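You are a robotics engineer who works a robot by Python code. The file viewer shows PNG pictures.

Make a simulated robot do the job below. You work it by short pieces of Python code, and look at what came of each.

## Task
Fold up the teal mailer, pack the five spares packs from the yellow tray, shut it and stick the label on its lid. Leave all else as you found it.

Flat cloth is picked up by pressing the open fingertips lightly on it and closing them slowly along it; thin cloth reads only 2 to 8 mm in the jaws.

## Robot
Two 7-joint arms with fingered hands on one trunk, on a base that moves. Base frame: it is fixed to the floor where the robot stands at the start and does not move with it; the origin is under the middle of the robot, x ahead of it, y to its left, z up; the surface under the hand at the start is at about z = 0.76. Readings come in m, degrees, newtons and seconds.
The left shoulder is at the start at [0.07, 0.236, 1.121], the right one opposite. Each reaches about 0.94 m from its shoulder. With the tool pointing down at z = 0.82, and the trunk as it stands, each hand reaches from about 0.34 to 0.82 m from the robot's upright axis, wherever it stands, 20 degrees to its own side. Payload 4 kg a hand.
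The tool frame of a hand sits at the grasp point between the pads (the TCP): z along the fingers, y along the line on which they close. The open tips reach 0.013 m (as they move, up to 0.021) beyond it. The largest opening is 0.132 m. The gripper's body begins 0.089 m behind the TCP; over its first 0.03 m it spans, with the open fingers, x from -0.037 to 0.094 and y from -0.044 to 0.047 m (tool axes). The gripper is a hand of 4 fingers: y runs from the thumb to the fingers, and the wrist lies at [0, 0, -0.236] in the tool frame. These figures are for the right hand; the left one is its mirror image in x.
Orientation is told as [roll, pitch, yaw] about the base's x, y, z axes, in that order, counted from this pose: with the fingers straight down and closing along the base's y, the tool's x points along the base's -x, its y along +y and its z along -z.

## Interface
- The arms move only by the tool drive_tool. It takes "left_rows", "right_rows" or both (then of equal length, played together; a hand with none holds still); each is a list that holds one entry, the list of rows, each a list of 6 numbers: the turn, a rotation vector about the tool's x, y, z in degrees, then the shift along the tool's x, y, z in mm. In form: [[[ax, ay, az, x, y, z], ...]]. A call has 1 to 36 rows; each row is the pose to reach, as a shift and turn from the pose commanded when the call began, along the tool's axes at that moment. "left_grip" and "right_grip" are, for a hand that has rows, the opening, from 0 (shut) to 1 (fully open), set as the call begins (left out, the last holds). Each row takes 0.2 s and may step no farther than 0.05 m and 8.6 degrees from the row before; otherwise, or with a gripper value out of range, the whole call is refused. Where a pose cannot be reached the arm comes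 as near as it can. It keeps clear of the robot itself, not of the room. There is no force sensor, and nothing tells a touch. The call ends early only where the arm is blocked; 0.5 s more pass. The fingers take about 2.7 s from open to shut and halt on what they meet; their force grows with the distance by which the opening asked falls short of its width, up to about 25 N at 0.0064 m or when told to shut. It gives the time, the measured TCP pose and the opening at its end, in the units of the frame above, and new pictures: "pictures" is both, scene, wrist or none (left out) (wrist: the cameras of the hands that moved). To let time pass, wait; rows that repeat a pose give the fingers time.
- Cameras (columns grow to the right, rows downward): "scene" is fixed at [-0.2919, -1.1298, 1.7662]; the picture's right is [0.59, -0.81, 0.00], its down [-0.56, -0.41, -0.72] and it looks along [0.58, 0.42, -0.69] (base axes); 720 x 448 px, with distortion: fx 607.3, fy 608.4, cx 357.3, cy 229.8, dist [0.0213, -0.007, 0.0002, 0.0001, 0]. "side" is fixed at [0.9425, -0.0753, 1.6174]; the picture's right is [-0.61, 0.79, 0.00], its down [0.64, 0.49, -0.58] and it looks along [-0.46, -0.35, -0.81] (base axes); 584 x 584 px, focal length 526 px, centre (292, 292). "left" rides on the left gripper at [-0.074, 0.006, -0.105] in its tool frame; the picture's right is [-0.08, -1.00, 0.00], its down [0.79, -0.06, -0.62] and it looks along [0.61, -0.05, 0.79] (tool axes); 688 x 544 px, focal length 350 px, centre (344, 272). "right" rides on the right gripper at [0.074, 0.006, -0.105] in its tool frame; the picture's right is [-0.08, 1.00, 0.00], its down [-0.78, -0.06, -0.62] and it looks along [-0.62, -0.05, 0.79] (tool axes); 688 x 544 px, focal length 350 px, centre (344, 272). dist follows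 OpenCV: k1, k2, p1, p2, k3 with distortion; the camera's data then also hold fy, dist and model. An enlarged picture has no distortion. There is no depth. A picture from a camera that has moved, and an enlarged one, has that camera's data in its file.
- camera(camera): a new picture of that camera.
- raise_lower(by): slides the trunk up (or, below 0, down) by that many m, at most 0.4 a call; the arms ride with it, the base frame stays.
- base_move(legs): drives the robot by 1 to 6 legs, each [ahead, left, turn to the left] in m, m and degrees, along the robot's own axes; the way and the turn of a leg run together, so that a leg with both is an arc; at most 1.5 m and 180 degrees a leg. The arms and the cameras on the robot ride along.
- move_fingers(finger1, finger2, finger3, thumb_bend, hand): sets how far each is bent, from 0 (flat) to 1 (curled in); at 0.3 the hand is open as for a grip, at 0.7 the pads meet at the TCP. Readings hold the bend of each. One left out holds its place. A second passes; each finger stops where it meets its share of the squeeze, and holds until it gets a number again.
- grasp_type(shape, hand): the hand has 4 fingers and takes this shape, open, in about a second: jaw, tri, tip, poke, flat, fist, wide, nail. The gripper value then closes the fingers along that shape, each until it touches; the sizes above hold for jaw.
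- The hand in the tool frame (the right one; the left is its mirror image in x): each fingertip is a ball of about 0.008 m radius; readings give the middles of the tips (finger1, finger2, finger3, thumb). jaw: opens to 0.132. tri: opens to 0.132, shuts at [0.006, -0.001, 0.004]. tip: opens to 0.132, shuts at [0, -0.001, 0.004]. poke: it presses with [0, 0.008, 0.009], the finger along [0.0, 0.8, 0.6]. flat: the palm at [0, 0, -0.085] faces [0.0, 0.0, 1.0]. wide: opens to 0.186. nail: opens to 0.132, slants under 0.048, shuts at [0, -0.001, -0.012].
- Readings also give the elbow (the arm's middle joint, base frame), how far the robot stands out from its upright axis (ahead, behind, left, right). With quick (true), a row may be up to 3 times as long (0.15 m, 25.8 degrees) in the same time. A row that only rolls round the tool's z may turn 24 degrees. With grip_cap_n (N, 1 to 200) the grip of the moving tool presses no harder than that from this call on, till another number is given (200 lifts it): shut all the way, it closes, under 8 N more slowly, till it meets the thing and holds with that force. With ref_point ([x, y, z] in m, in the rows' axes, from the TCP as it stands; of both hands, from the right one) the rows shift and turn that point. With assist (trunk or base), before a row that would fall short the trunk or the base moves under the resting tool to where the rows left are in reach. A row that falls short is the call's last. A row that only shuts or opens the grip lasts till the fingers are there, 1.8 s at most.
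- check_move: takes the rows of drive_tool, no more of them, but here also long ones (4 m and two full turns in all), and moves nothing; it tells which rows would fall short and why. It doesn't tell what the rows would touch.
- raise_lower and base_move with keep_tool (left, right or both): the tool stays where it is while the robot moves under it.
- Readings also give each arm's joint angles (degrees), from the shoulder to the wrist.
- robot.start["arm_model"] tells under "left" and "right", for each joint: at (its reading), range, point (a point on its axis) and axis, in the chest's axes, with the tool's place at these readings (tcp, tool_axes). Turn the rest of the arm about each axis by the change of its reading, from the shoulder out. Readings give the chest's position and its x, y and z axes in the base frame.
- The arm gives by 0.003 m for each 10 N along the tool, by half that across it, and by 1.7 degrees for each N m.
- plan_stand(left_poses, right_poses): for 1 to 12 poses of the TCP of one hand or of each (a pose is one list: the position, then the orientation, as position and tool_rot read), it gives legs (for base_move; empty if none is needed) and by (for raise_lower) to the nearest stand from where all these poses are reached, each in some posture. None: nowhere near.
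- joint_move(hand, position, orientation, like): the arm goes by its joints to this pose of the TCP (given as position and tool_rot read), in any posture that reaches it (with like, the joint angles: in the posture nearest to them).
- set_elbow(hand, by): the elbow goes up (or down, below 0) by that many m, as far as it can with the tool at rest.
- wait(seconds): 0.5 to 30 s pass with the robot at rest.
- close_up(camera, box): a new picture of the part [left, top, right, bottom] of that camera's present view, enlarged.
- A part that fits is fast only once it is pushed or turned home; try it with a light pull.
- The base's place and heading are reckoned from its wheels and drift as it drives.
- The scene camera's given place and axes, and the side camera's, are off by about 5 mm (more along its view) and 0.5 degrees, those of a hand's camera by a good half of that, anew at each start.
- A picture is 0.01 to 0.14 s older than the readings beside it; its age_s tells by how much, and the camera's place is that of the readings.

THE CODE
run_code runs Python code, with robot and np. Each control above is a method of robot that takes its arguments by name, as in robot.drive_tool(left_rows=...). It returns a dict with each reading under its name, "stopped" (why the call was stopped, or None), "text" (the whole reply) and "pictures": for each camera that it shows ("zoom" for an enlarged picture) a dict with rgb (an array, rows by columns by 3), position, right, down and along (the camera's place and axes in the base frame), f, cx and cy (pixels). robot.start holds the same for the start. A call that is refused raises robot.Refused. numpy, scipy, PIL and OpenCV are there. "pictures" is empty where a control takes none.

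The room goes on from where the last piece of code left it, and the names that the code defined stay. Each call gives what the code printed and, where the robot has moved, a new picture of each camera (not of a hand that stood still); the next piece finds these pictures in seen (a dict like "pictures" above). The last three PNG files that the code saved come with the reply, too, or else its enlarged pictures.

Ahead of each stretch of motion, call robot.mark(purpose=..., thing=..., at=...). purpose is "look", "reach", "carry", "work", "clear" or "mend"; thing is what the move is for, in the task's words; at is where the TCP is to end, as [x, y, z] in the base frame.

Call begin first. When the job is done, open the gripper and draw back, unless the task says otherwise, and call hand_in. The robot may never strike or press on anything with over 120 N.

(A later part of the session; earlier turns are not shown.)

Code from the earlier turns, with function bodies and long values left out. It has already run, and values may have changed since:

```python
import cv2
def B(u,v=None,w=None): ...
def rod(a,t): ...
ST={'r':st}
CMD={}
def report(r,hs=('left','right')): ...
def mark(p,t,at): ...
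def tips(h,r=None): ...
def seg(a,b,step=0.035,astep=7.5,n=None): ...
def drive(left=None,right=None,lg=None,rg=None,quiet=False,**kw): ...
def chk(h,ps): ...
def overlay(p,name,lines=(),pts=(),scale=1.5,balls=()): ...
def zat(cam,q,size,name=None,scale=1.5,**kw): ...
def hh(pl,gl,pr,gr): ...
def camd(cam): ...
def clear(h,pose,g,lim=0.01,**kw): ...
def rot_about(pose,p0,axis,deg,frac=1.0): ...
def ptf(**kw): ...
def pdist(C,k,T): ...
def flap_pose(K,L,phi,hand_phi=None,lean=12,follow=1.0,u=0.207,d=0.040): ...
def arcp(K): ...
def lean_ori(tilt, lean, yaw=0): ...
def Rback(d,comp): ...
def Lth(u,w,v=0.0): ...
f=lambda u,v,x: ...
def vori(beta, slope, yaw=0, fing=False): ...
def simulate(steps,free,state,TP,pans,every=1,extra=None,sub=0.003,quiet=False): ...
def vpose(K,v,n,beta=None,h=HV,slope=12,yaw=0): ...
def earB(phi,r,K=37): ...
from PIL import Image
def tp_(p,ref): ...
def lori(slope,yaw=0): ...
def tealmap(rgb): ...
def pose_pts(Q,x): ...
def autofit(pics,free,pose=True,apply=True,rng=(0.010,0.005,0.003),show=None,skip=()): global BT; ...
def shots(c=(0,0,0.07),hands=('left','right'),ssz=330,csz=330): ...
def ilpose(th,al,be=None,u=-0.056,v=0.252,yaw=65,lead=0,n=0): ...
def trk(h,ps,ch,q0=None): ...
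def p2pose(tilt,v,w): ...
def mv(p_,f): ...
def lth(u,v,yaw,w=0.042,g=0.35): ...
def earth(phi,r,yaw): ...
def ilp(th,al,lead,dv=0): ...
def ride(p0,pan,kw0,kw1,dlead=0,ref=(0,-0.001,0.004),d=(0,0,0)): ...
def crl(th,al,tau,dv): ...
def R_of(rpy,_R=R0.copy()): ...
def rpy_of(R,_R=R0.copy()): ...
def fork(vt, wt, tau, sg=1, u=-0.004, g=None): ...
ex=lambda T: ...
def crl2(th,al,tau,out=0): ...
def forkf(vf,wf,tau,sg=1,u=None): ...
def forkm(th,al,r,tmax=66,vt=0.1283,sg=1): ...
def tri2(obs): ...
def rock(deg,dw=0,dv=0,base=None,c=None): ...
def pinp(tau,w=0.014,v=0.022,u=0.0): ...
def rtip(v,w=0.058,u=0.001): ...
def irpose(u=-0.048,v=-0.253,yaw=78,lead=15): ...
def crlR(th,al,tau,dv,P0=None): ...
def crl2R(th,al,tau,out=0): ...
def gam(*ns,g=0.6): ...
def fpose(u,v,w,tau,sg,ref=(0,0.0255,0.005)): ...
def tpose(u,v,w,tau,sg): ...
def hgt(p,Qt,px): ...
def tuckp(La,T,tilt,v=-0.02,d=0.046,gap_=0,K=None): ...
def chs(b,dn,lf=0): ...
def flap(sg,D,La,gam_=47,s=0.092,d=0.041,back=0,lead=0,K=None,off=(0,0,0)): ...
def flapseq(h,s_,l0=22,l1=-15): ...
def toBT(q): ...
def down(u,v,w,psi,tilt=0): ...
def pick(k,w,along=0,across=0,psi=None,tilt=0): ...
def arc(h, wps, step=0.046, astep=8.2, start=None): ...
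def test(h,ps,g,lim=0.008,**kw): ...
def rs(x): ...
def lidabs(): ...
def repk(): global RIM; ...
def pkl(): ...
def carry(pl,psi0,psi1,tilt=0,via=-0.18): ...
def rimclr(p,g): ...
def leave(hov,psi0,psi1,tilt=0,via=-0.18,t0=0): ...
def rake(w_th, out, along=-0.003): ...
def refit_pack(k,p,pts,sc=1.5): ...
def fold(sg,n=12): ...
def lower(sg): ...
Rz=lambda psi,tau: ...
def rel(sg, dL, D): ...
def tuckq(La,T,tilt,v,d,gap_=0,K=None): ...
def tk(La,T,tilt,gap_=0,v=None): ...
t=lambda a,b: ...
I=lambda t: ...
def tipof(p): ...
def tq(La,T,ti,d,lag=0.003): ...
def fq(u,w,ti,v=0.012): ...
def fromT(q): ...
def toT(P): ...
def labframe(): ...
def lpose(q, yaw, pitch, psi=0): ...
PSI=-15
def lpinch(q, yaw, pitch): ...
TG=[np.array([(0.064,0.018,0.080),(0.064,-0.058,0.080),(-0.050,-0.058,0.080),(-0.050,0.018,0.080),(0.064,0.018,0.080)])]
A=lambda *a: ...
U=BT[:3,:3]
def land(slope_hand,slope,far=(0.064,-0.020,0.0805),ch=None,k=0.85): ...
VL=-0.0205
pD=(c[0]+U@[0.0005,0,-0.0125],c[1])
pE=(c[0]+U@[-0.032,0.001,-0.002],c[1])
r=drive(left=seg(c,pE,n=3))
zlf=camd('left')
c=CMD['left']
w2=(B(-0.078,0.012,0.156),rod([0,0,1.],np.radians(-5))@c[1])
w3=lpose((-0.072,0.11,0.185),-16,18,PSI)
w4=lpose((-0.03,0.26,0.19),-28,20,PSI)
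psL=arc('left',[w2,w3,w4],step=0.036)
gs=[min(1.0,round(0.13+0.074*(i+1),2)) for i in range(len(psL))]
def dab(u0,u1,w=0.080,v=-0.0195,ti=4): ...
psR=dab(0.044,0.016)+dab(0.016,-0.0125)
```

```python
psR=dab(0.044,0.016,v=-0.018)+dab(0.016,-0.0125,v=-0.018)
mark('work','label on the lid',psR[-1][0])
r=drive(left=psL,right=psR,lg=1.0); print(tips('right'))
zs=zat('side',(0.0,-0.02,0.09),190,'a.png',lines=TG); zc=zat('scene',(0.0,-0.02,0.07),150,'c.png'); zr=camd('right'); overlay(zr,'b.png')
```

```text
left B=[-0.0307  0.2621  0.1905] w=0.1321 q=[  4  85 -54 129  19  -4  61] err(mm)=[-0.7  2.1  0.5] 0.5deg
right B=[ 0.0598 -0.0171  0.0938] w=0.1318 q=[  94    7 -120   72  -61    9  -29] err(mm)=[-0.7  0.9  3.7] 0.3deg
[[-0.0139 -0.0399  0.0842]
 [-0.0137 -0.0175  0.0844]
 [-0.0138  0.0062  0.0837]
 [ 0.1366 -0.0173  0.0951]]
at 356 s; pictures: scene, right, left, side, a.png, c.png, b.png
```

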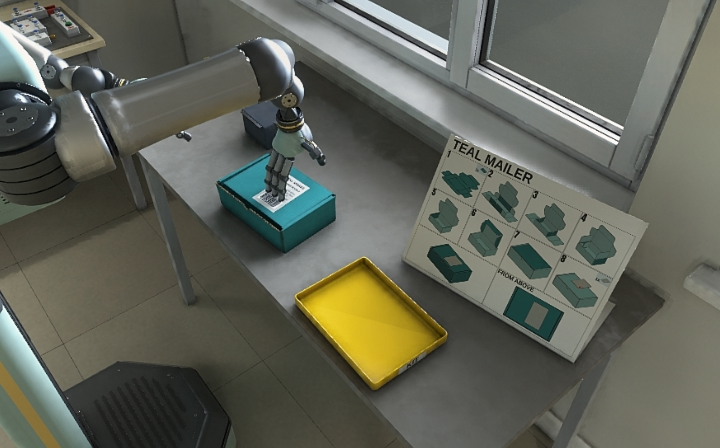

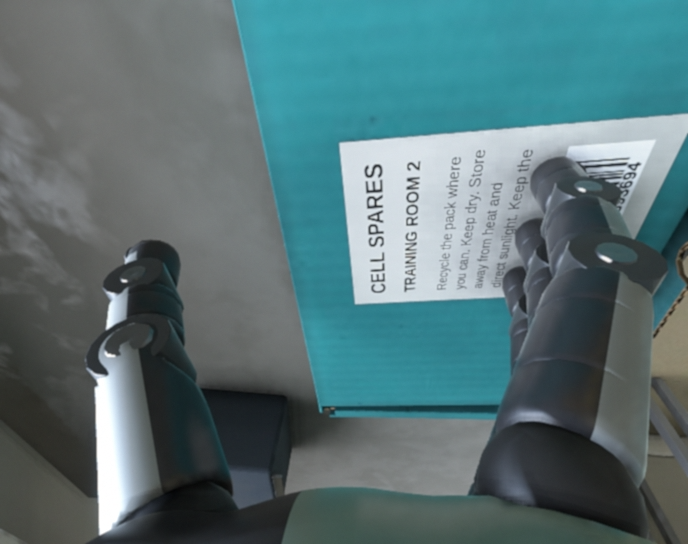

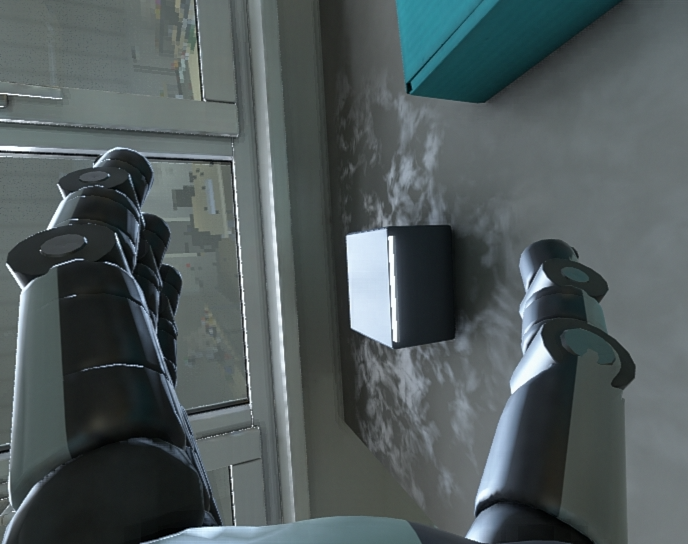

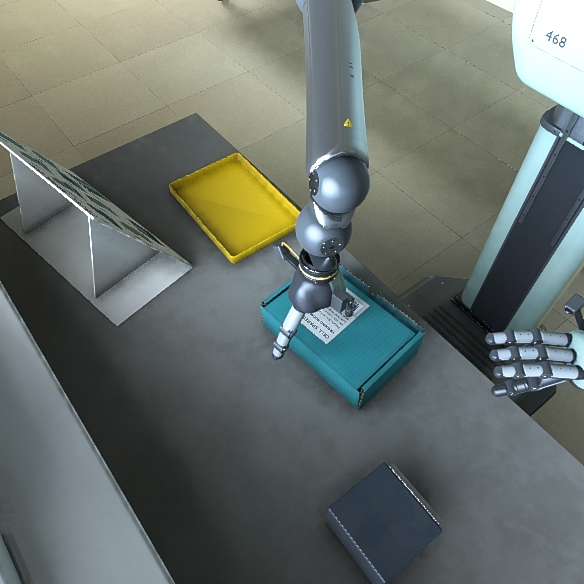

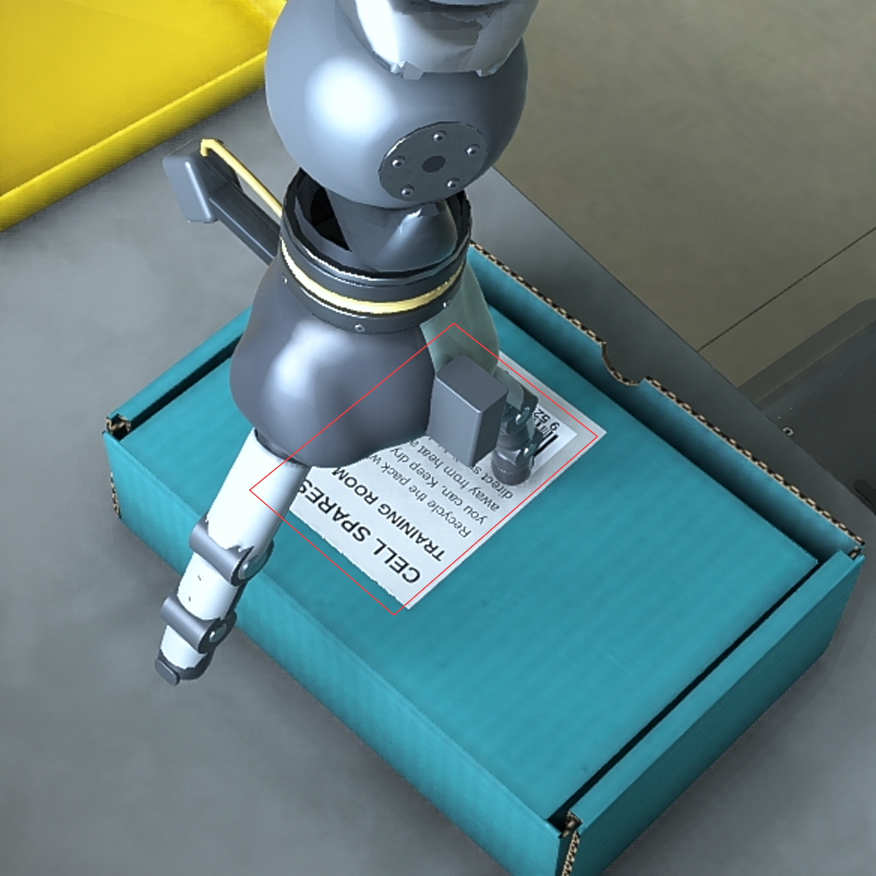

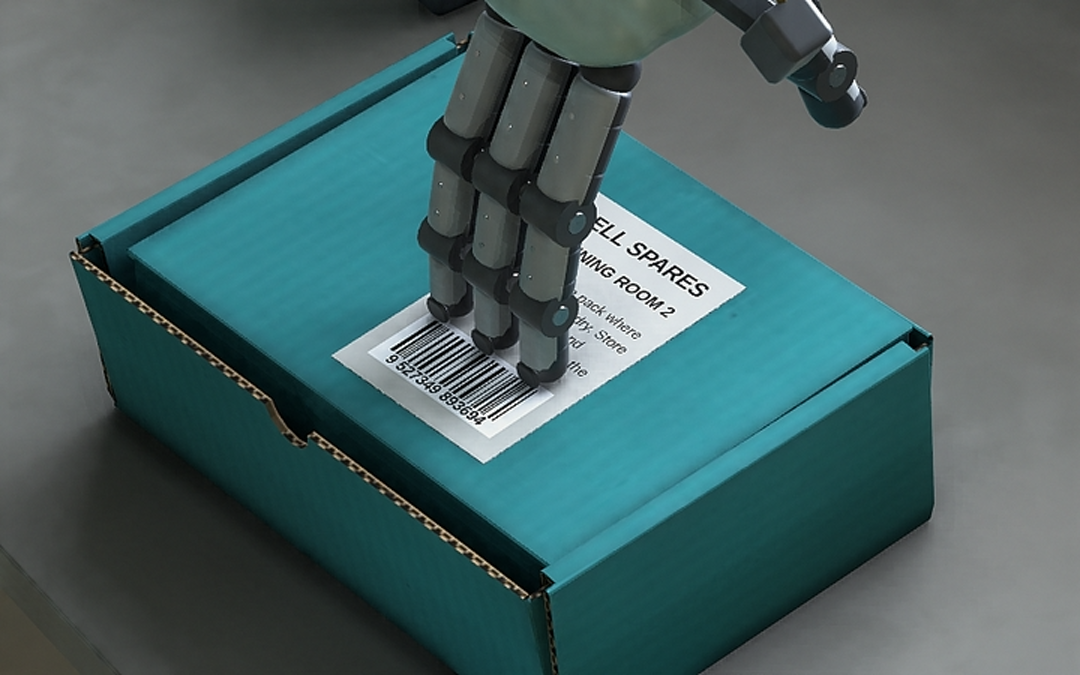

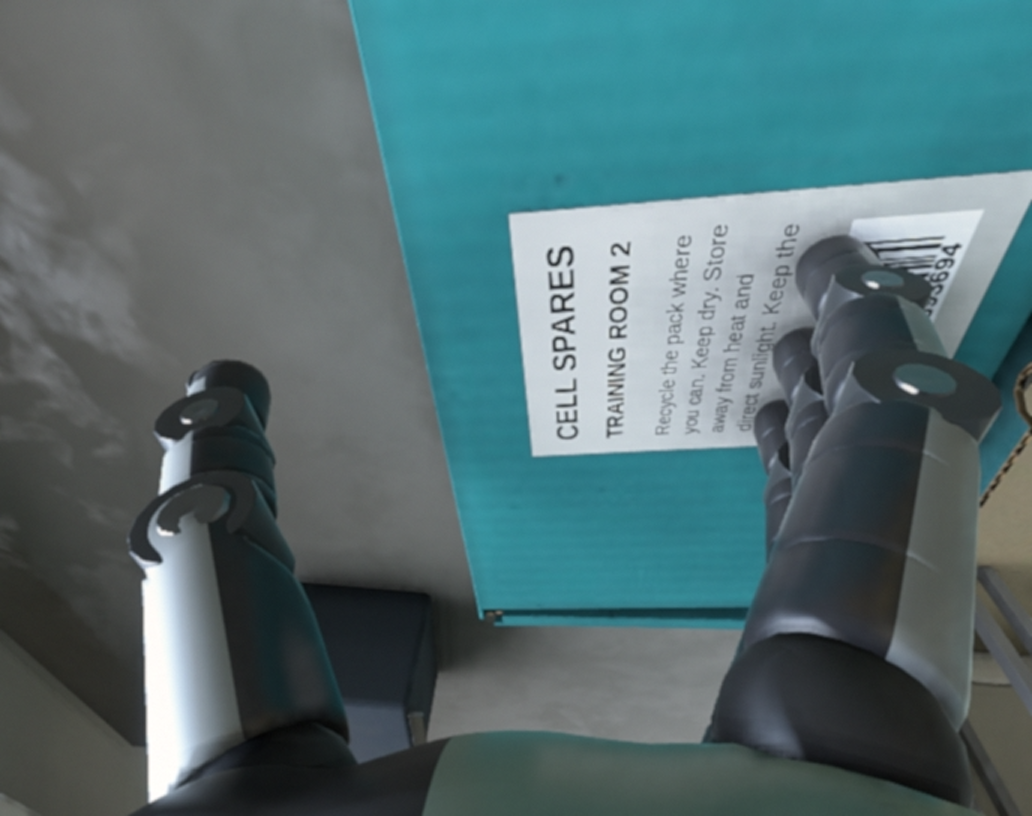

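```python
psR=[fq(-0.013,0.089,4,-0.018),fq(-0.027,0.096,4,-0.018),fq(-0.040,0.090,4,-0.018),fq(-0.040,0.083,4,-0.018),fq(-0.040,0.079,4,-0.018),fq(-0.040,0.079,4,-0.018)]
mark('work','label on the lid',psR[-1][0])
r=drive(right=psR); print(tips('right'))
zs=zat('side',(0.0,-0.02,0.09),190,'a.png'); zc=zat('scene',(0.0,-0.02,0.07),150,'c.png'); zr=zat('right',(0.0,-0.02,0.08),460,'b.png')
```

```text
right B=[ 0.0334 -0.0172  0.0919] w=0.1319 q=[  94    9 -119   80  -61    6  -25] err(mm)=[0.5 0.8 2.8] 0.5deg
[[-0.0404 -0.04    0.0813]
 [-0.0401 -0.0179  0.0828]
 [-0.0402  0.0058  0.082 ]
 [ 0.1102 -0.0171  0.0929]]
at 358 s; pictures: scene, right, side, a.png, c.png, b.png
```

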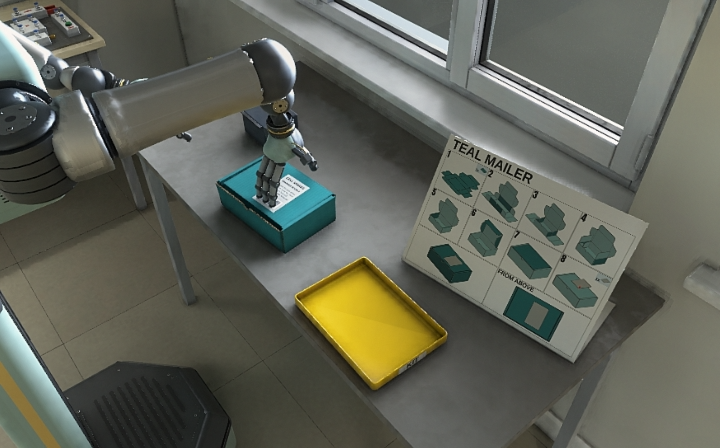

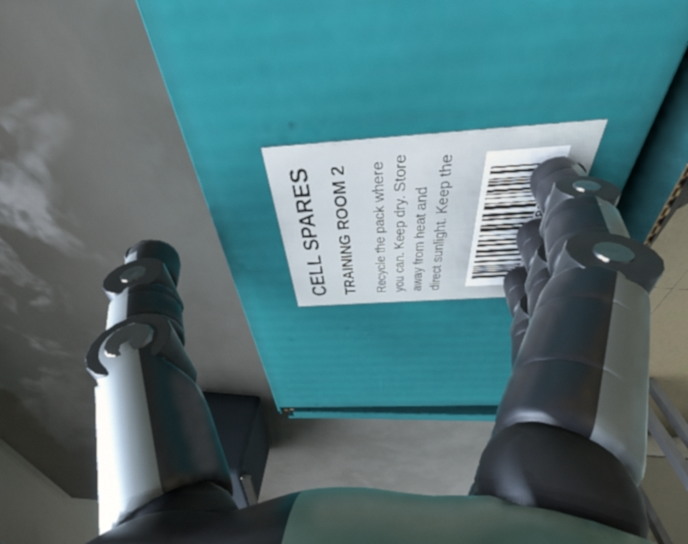

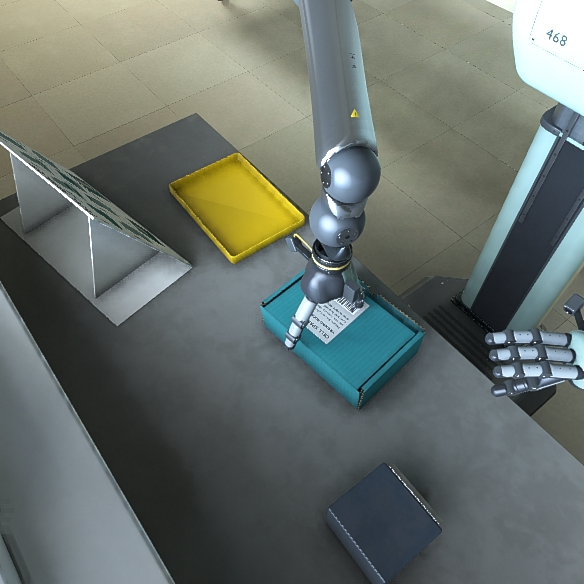

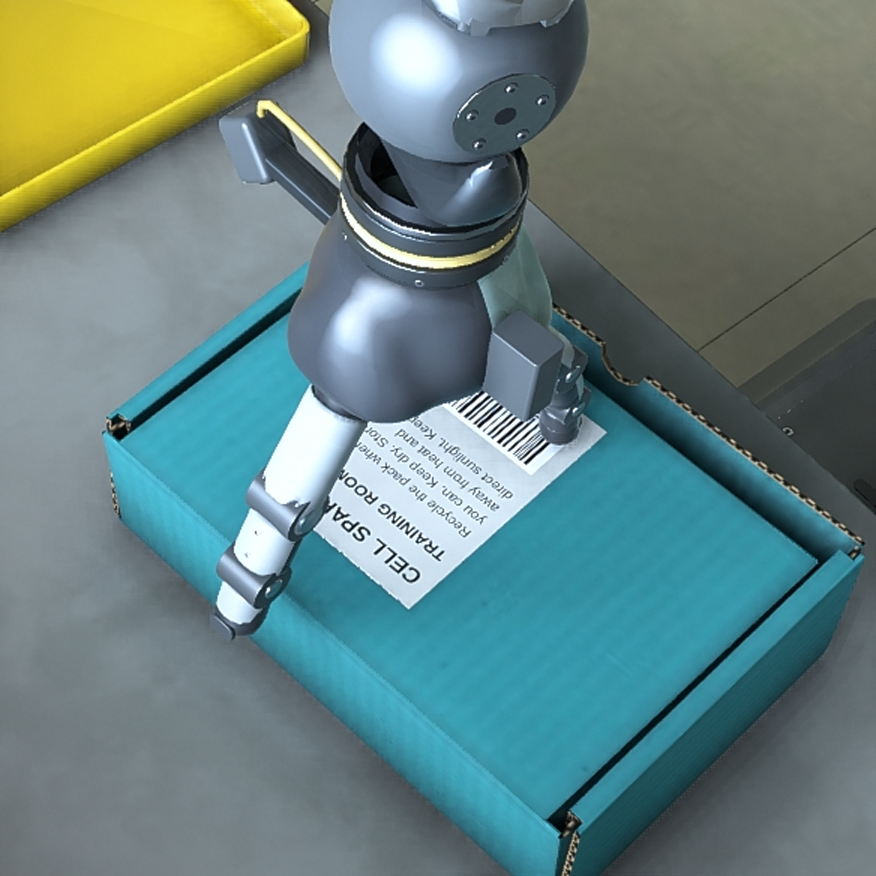

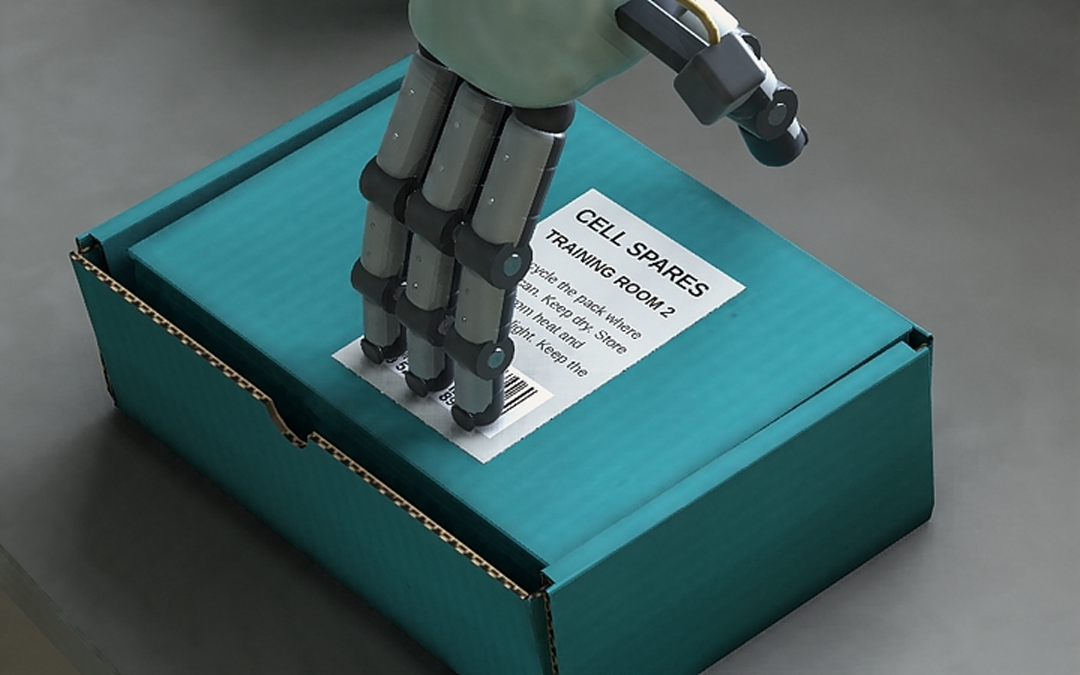

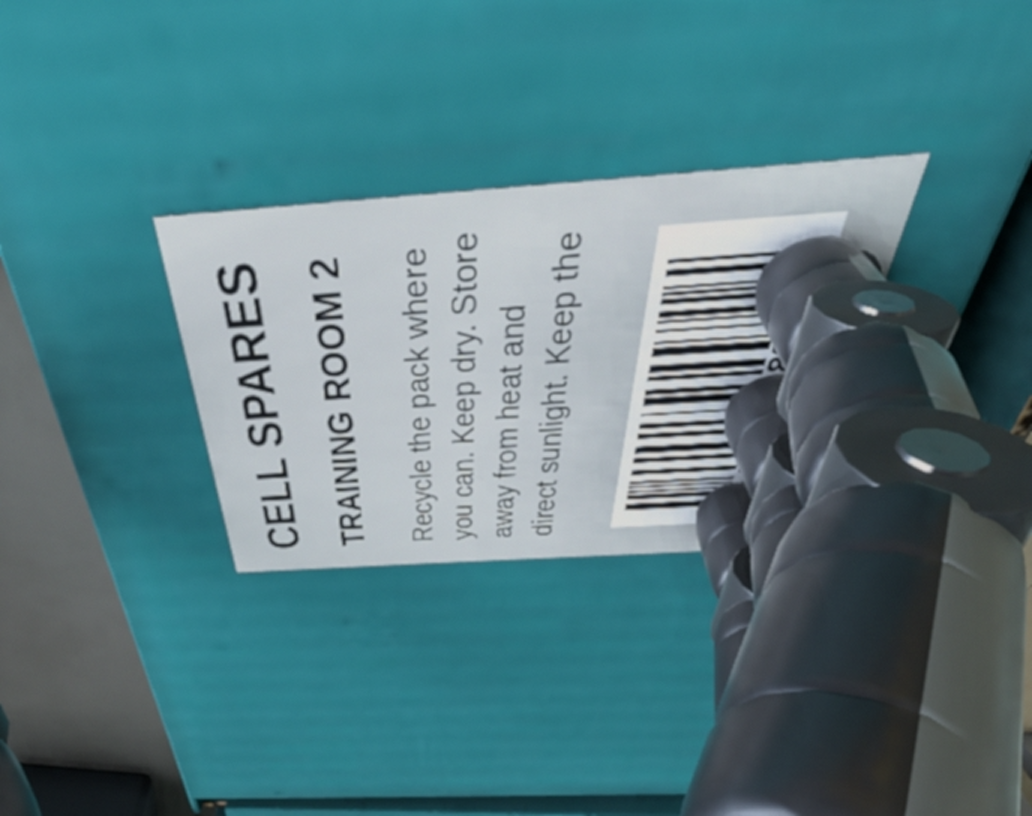

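```python
print('lid FL',tri2([(zs,A(818,560)),(zc,A(127,251))]))
print('wall top FL inner',tri2([(zs,A(837,549)),(zc,A(93,236))]))
print('lid BR',tri2([(zs,A(127,446)),(zc,A(909,331))]))
print('label FL',tri2([(zs,A(410,608)),(zc,A(593,188)),(zr,A(236,572))]))
print('label NL',tri2([(zs,A(607,431)),(zc,A(332,355))]))
print('label FR',tri2([(zc,A(746,287)),(zr,A(153,216))]))
print('label NR',tri2([(zc,A(484,463)),(zr,A(930,153))]))
z1=zat('scene',(-0.04,-0.05,0.078),120,'a.png',scale=1.5); z2=zat('right',(0.0,-0.058,0.078),200,'b.png'); z3=zat('left',(0.0,0.0,0.08),300,'c.png')
```

```text
lid FL (array([-0.0707,  0.1108,  0.0742]), [array([0.2, 0. ]), array([ 0. , -0.2])])
wall top FL inner (array([-0.0772,  0.1156,  0.0811]), [array([ 3.9, -0.6]), array([4.2, 0.7])])
lid BR (array([ 0.0826, -0.1076,  0.0761]), [array([-0.8,  0.1]), array([-1.1, -0.1])])
label FL (array([0.0567, 0.0197, 0.0788]), [array([ 0.4, -0.3]), array([-0.4,  0.9]), array([-1.9,  1.1])])
label NL (array([-0.057 ,  0.0175,  0.076 ]), [array([0.1, 0. ]), array([-0.1, -0.2])])
label FR (array([ 0.0568, -0.0568,  0.0804]), [array([-1.3,  0. ]), array([-2.4, -1.3])])
label NR (array([-0.0557, -0.0577,  0.0755]), [array([-0.5, -0.4]), array([-0.5, -1. ])])
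at 358 s; pictures: a.png, b.png, c.png
```

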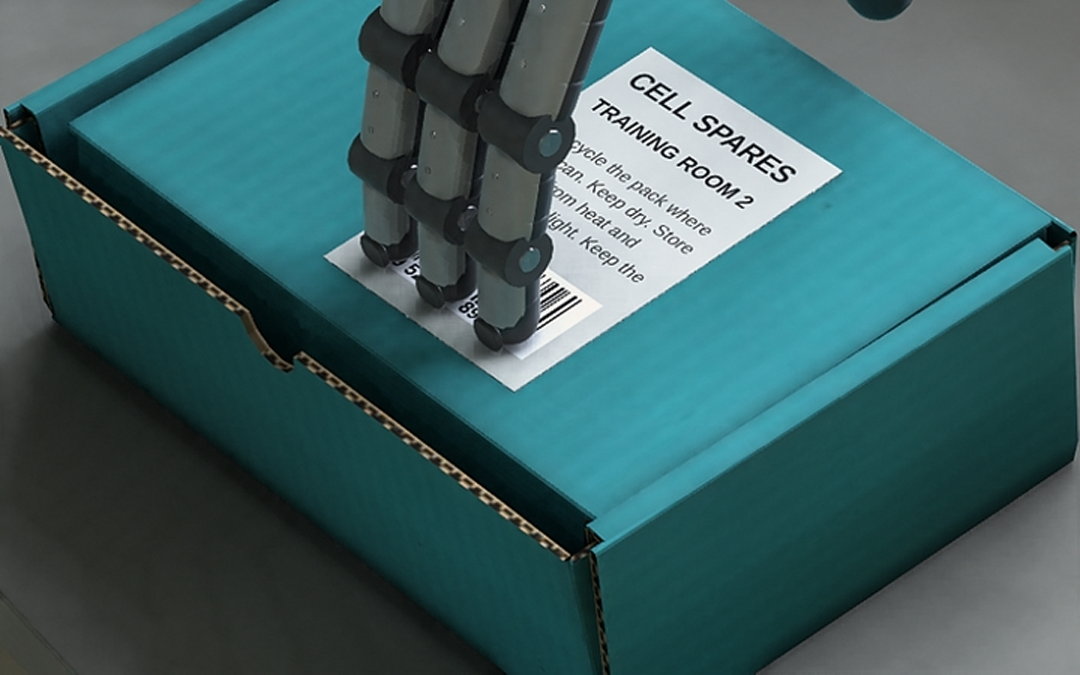

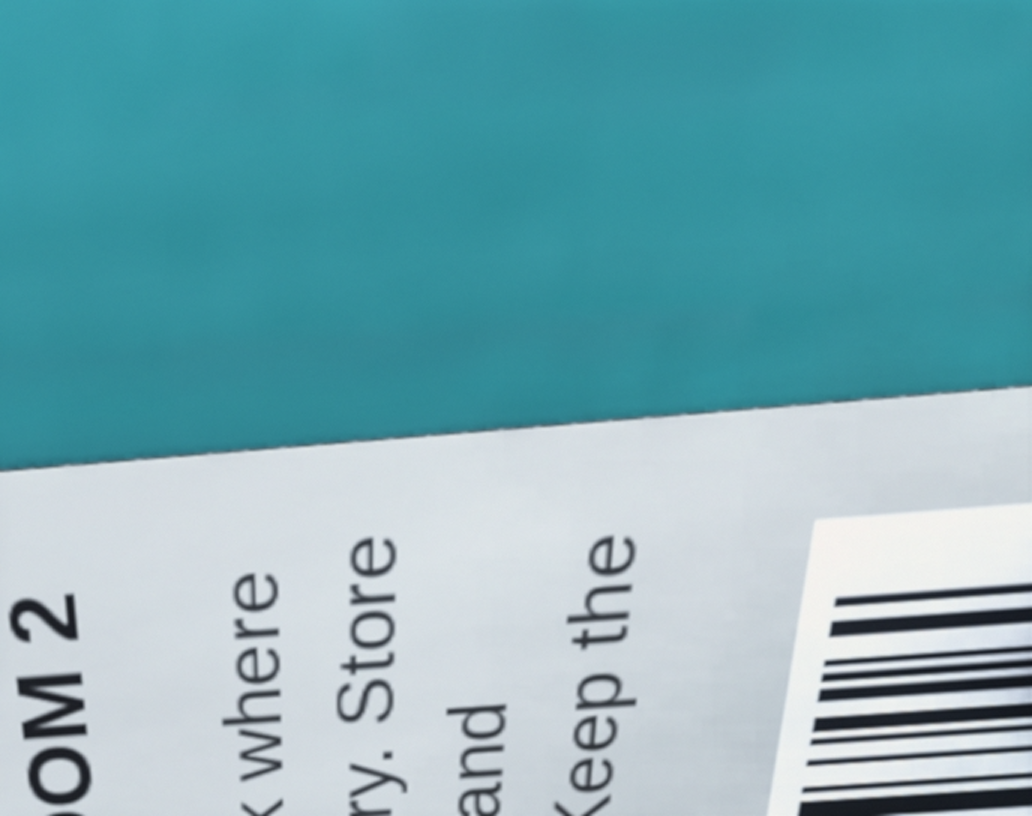

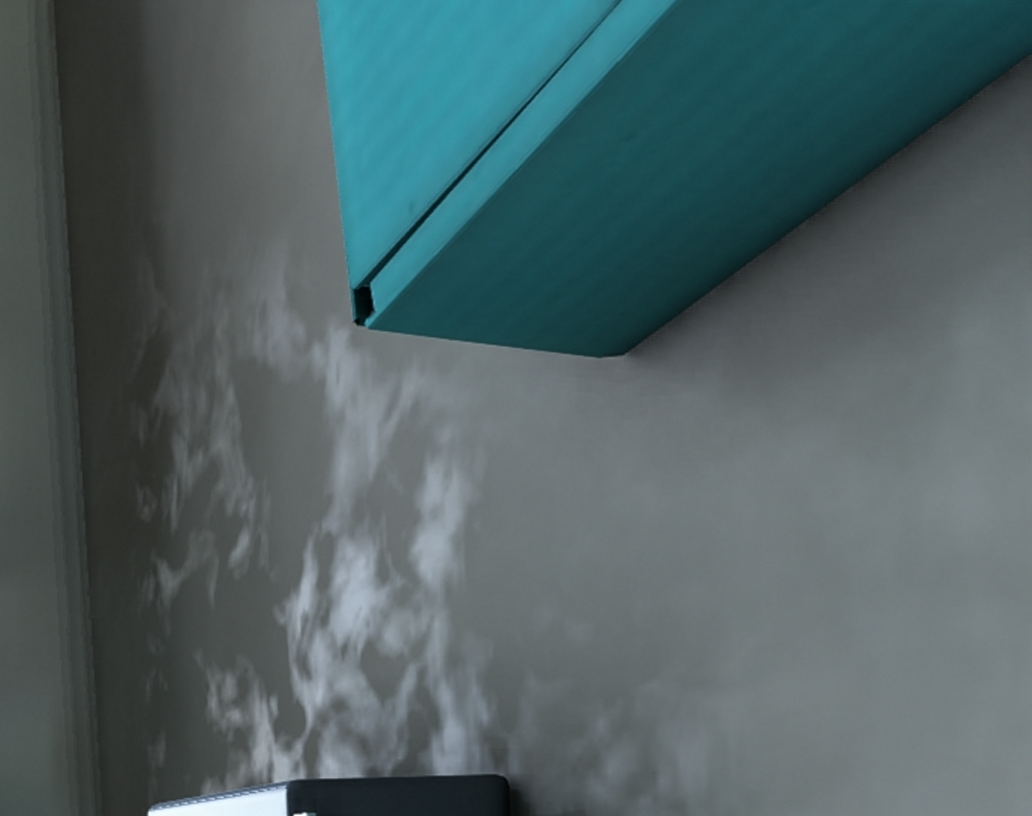

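```python
V_=-0.019
psR=[fq(-0.040,0.0755,4,V_),fq(-0.040,0.0755,4,V_),
     fq(-0.039,0.088,4,V_),fq(-0.020,0.096,4,V_),fq(0.0,0.090,4,V_),fq(0.0,0.082,4,V_),fq(0.0,0.077,4,V_),fq(0.0,0.077,4,V_)]
mark('work','label on the lid',psR[-1][0])
r=drive(right=psR); print(tips('right'))
psR=[fq(0.001,0.090,4,V_),fq(0.020,0.098,4,V_),fq(0.039,0.092,4,V_),fq(0.039,0.083,4,V_),fq(0.039,0.078,4,V_),fq(0.039,0.078,4,V_)]
mark('work','label on the lid',psR[-1][0])
r=drive(right=psR); print(tips('right'))
off=arc('right',[fq(0.038,0.105,4,V_),fq(0.01,0.17,6,-0.10),fq(-0.05,0.22,8,-0.24)],step=0.042); test('right',off,1.0,0.015); chk('right',off)
zc=zat('scene',(0.0,-0.02,0.07),150,'c.png')
```

```text
right B=[ 0.0738 -0.0161  0.0914] w=0.1318 q=[  93    5 -120   67  -61   12  -31] err(mm)=[0.8 2.9 4.3] 0.8deg
[[-0.0003 -0.0398  0.0817]
 [-0.0014 -0.0155  0.0823]
 [ 0.0001  0.0071  0.082 ]
 [ 0.1506 -0.0161  0.092 ]]
right B=[ 0.1115 -0.0162  0.093 ] w=0.1316 q=[  92   -2 -123   52  -61   19  -38] err(mm)=[-0.5  2.8  4.9] 1.0deg
[[ 0.0374 -0.0402  0.0837]
 [ 0.0382 -0.0166  0.0839]
 [ 0.0377  0.0067  0.0838]
 [ 0.1883 -0.0161  0.0933]]
8 rows, max step [0.041 0.856]
right max err 0.0 min margin 12 end q [ 109.   43. -114.   95.  -72.    7.  -45.] elbow [-0.26 -0.39  0.6 ]
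every row is in reach
right fingertips at the last pose, as now bent (base frame): [[0.399, -0.566, 0.977], [0.402, -0.544, 0.977], [0.405, -0.521, 0.977], [0.549, -0.565, 0.999]]
at 361 s; pictures: scene, right, side, c.png
```

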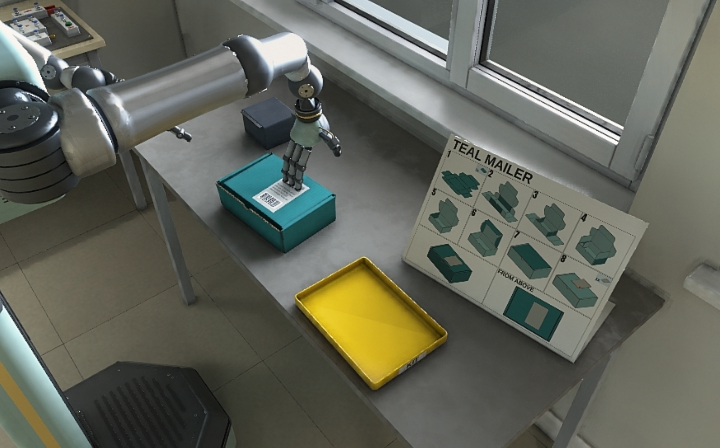

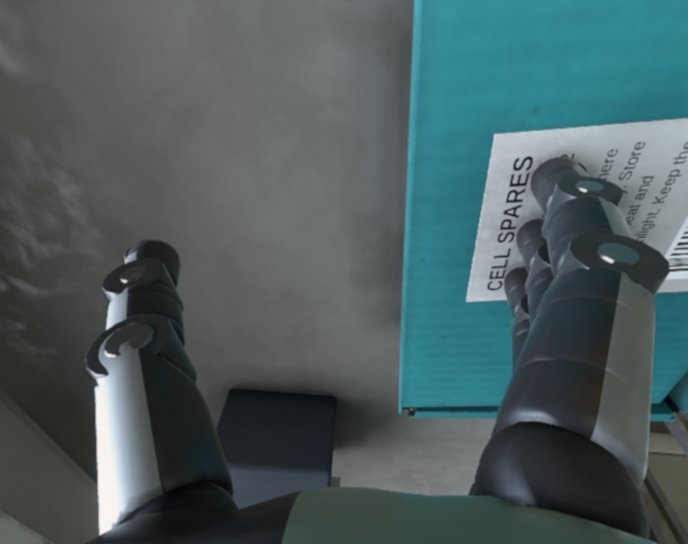

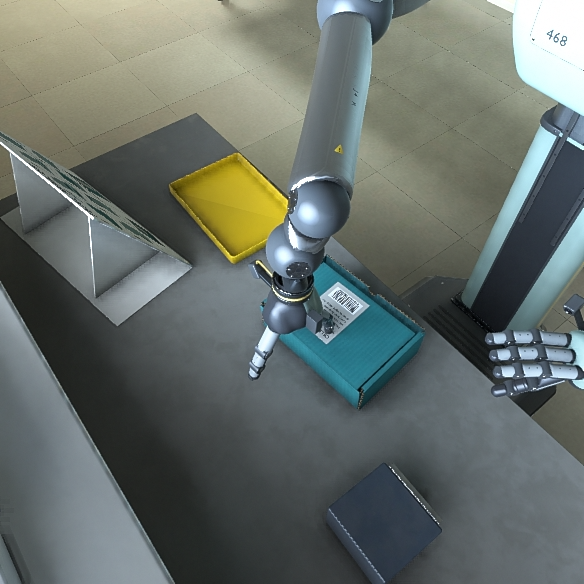

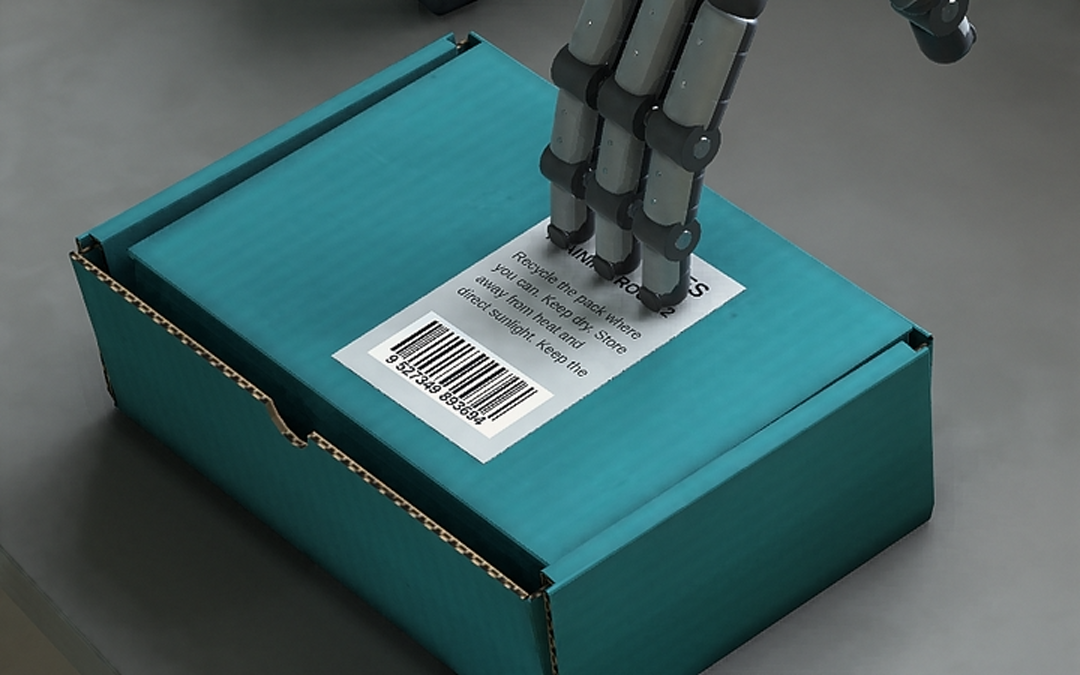

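```python
mark('clear','teal mailer',off[-1][0])
r=drive(right=off)
zs=zat('side',(0.0,0.0,0.06),210,'a.png'); zc=zat('scene',(0.0,0.0,0.05),160,'c.png'); zr=camd('right'); overlay(zr,'b.png')
```

```text
right B=[ 0.019  -0.2399  0.2362] w=0.1320 q=[ 116   42 -123   98  -67   11  -42] err(mm)=[-3.   0.1  1. ] 0.2deg
at 363 s; pictures: scene, right, side, a.png, c.png, b.png
```

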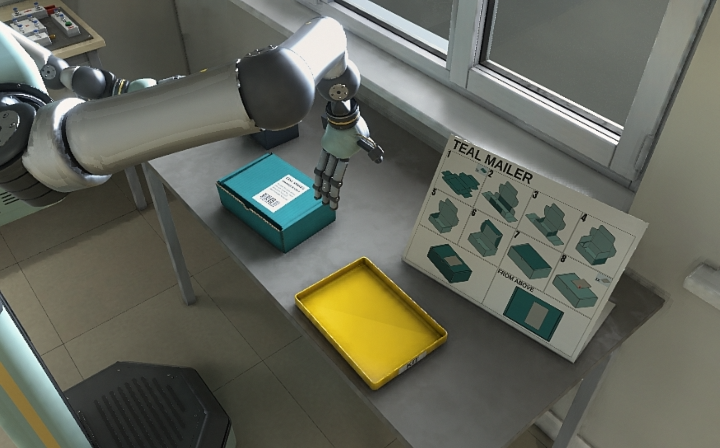

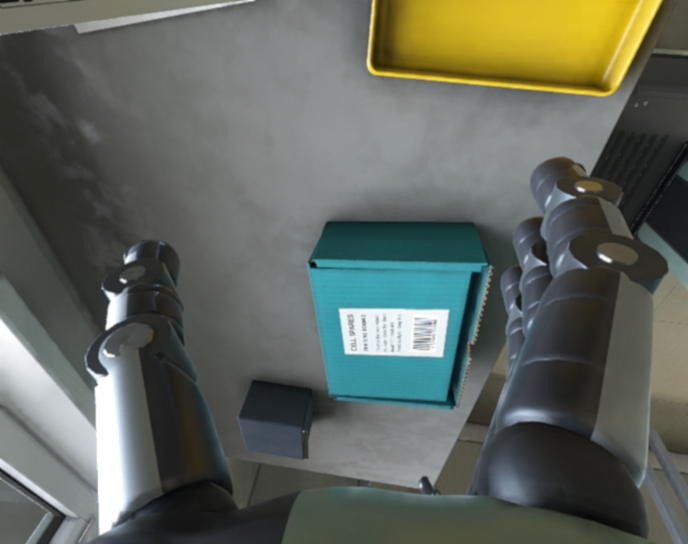

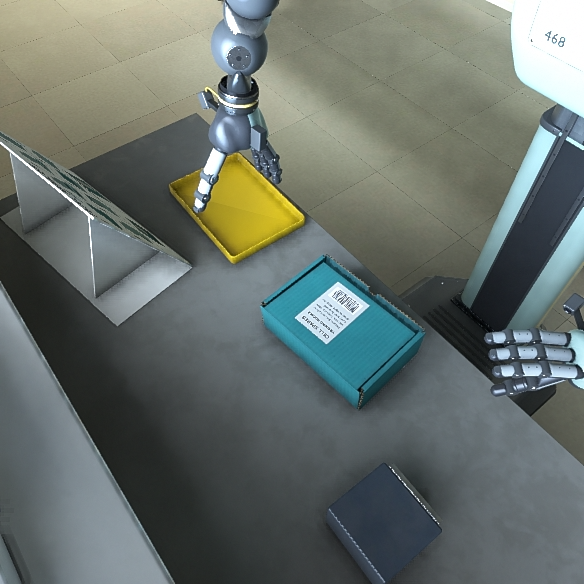

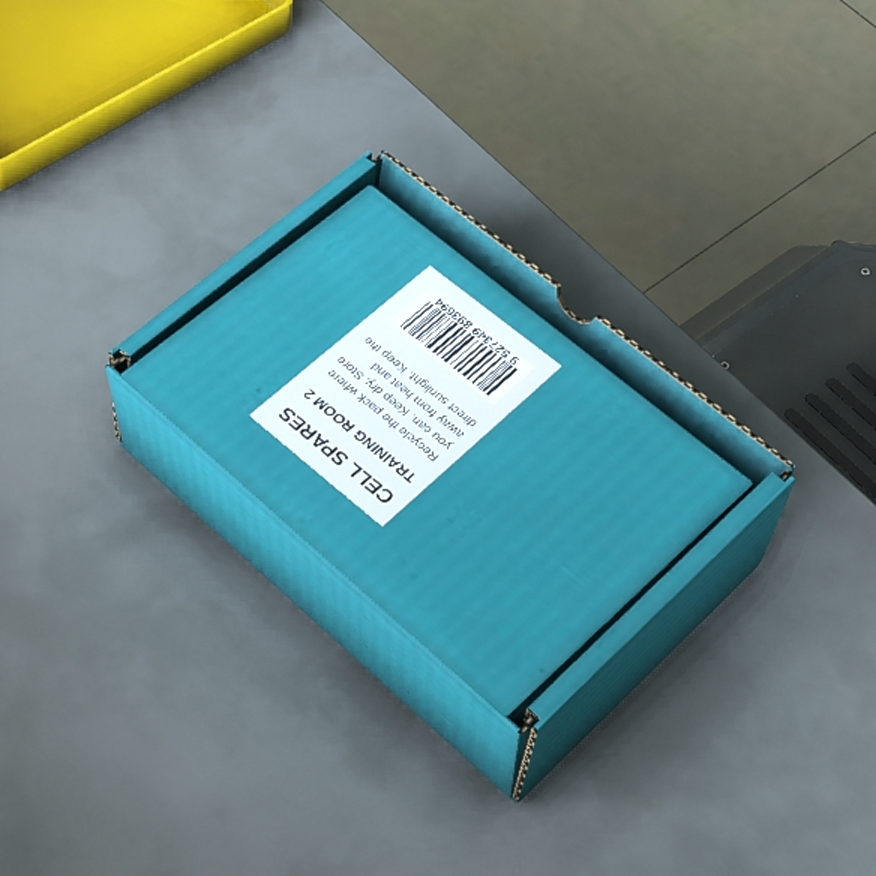

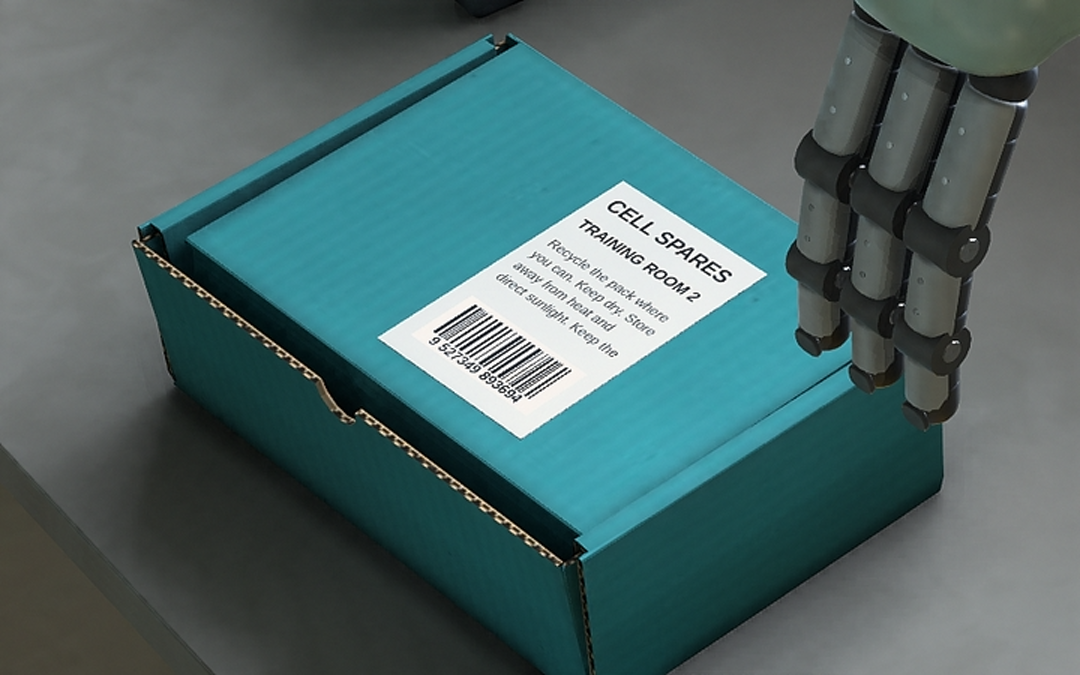

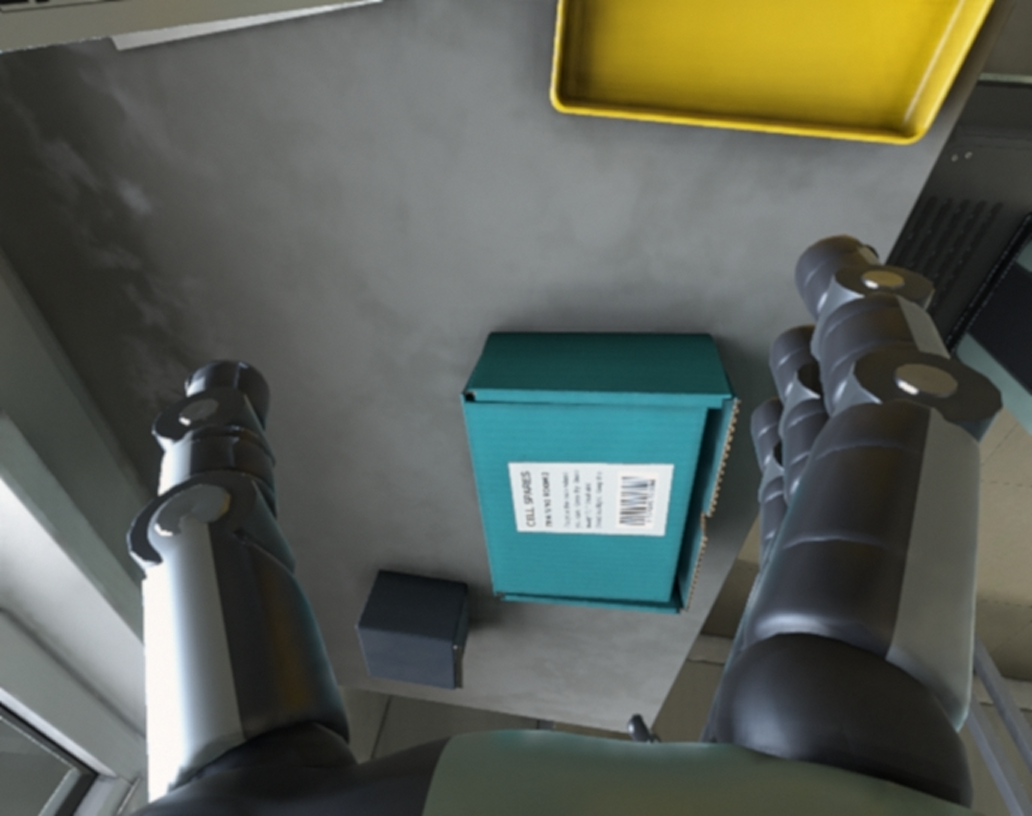

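```python
for cam,n in (('side','a.png'),('scene','b.png')):
    a=np.asarray(robot.start['pictures'][cam]['rgb']).astype(float); b=np.asarray(camd(cam)['rgb']).astype(float)
    Image.fromarray(cv2.resize(np.clip(0.5*a+0.5*b,0,255).astype('uint8'),None,fx=1.5,fy=1.5,interpolation=cv2.INTER_CUBIC)).save(n)
print(ST['r']['left_gripper_width'],ST['r']['right_gripper_width'])
```

```text
0.1321 0.132
at 363 s; pictures: a.png, b.png
```

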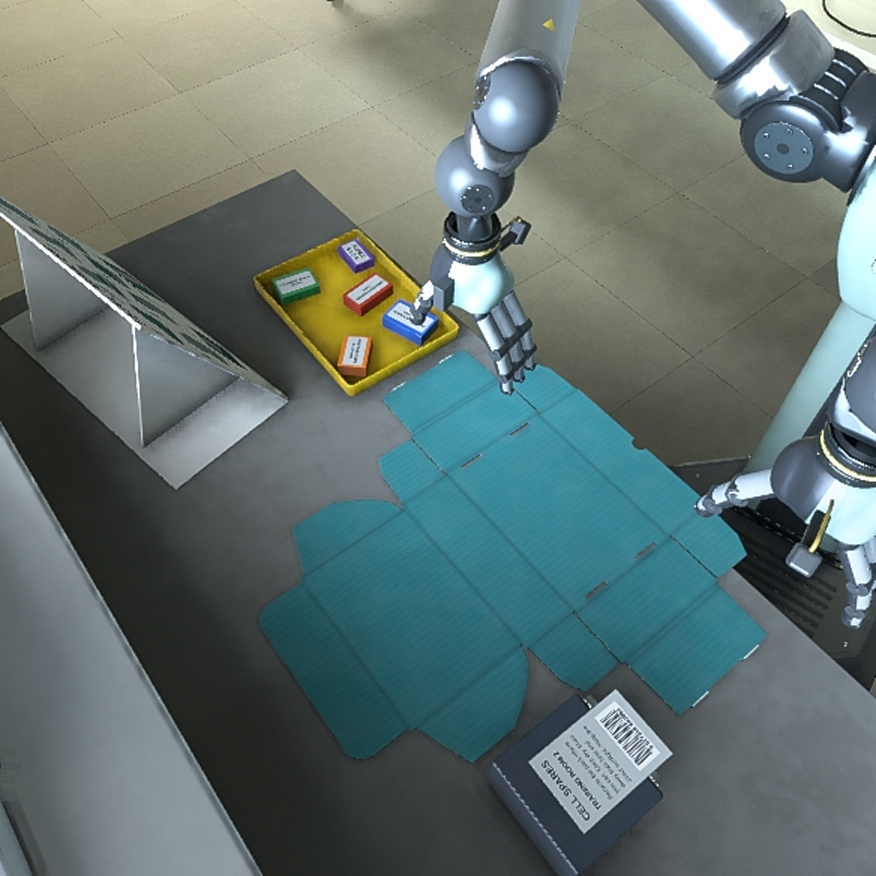

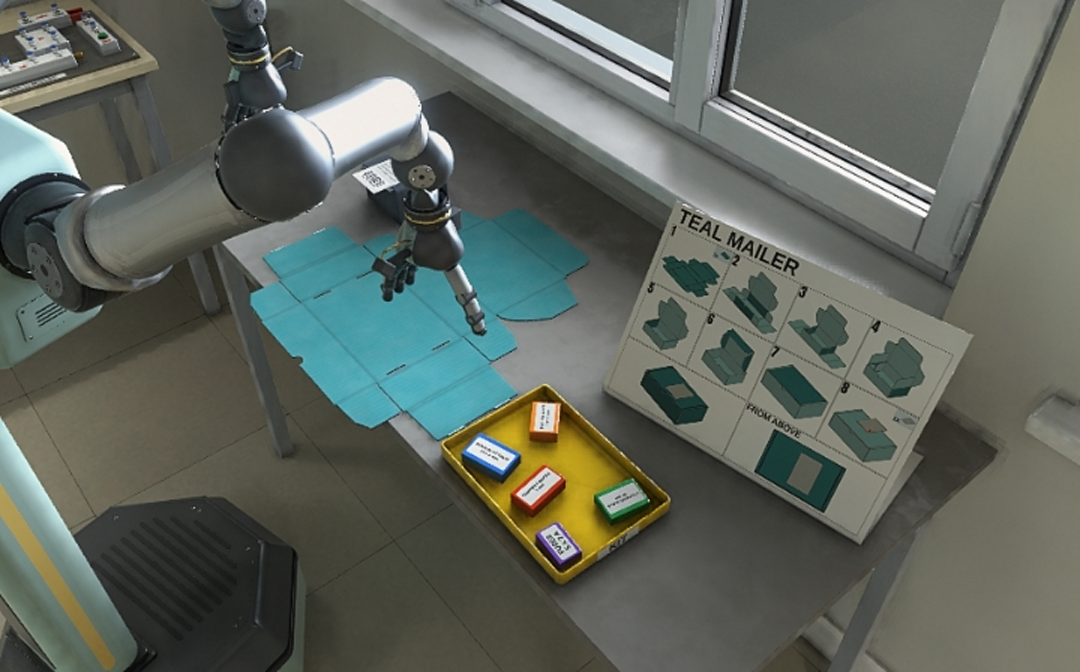

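```python
for cam,n in (('side','a.png'),('scene','b.png')):
    a=np.asarray(robot.start['pictures'][cam]['rgb']).astype(float); b=np.asarray(robot.camera(camera=cam)['pictures'][cam]['rgb']).astype(float)
    Image.fromarray(cv2.resize(np.clip(0.5*a+0.5*b,0,255).astype('uint8'),None,fx=1.5,fy=1.5,interpolation=cv2.INTER_CUBIC)).save(n)
```

```text
at 363 s; pictures: a.png, b.png
```

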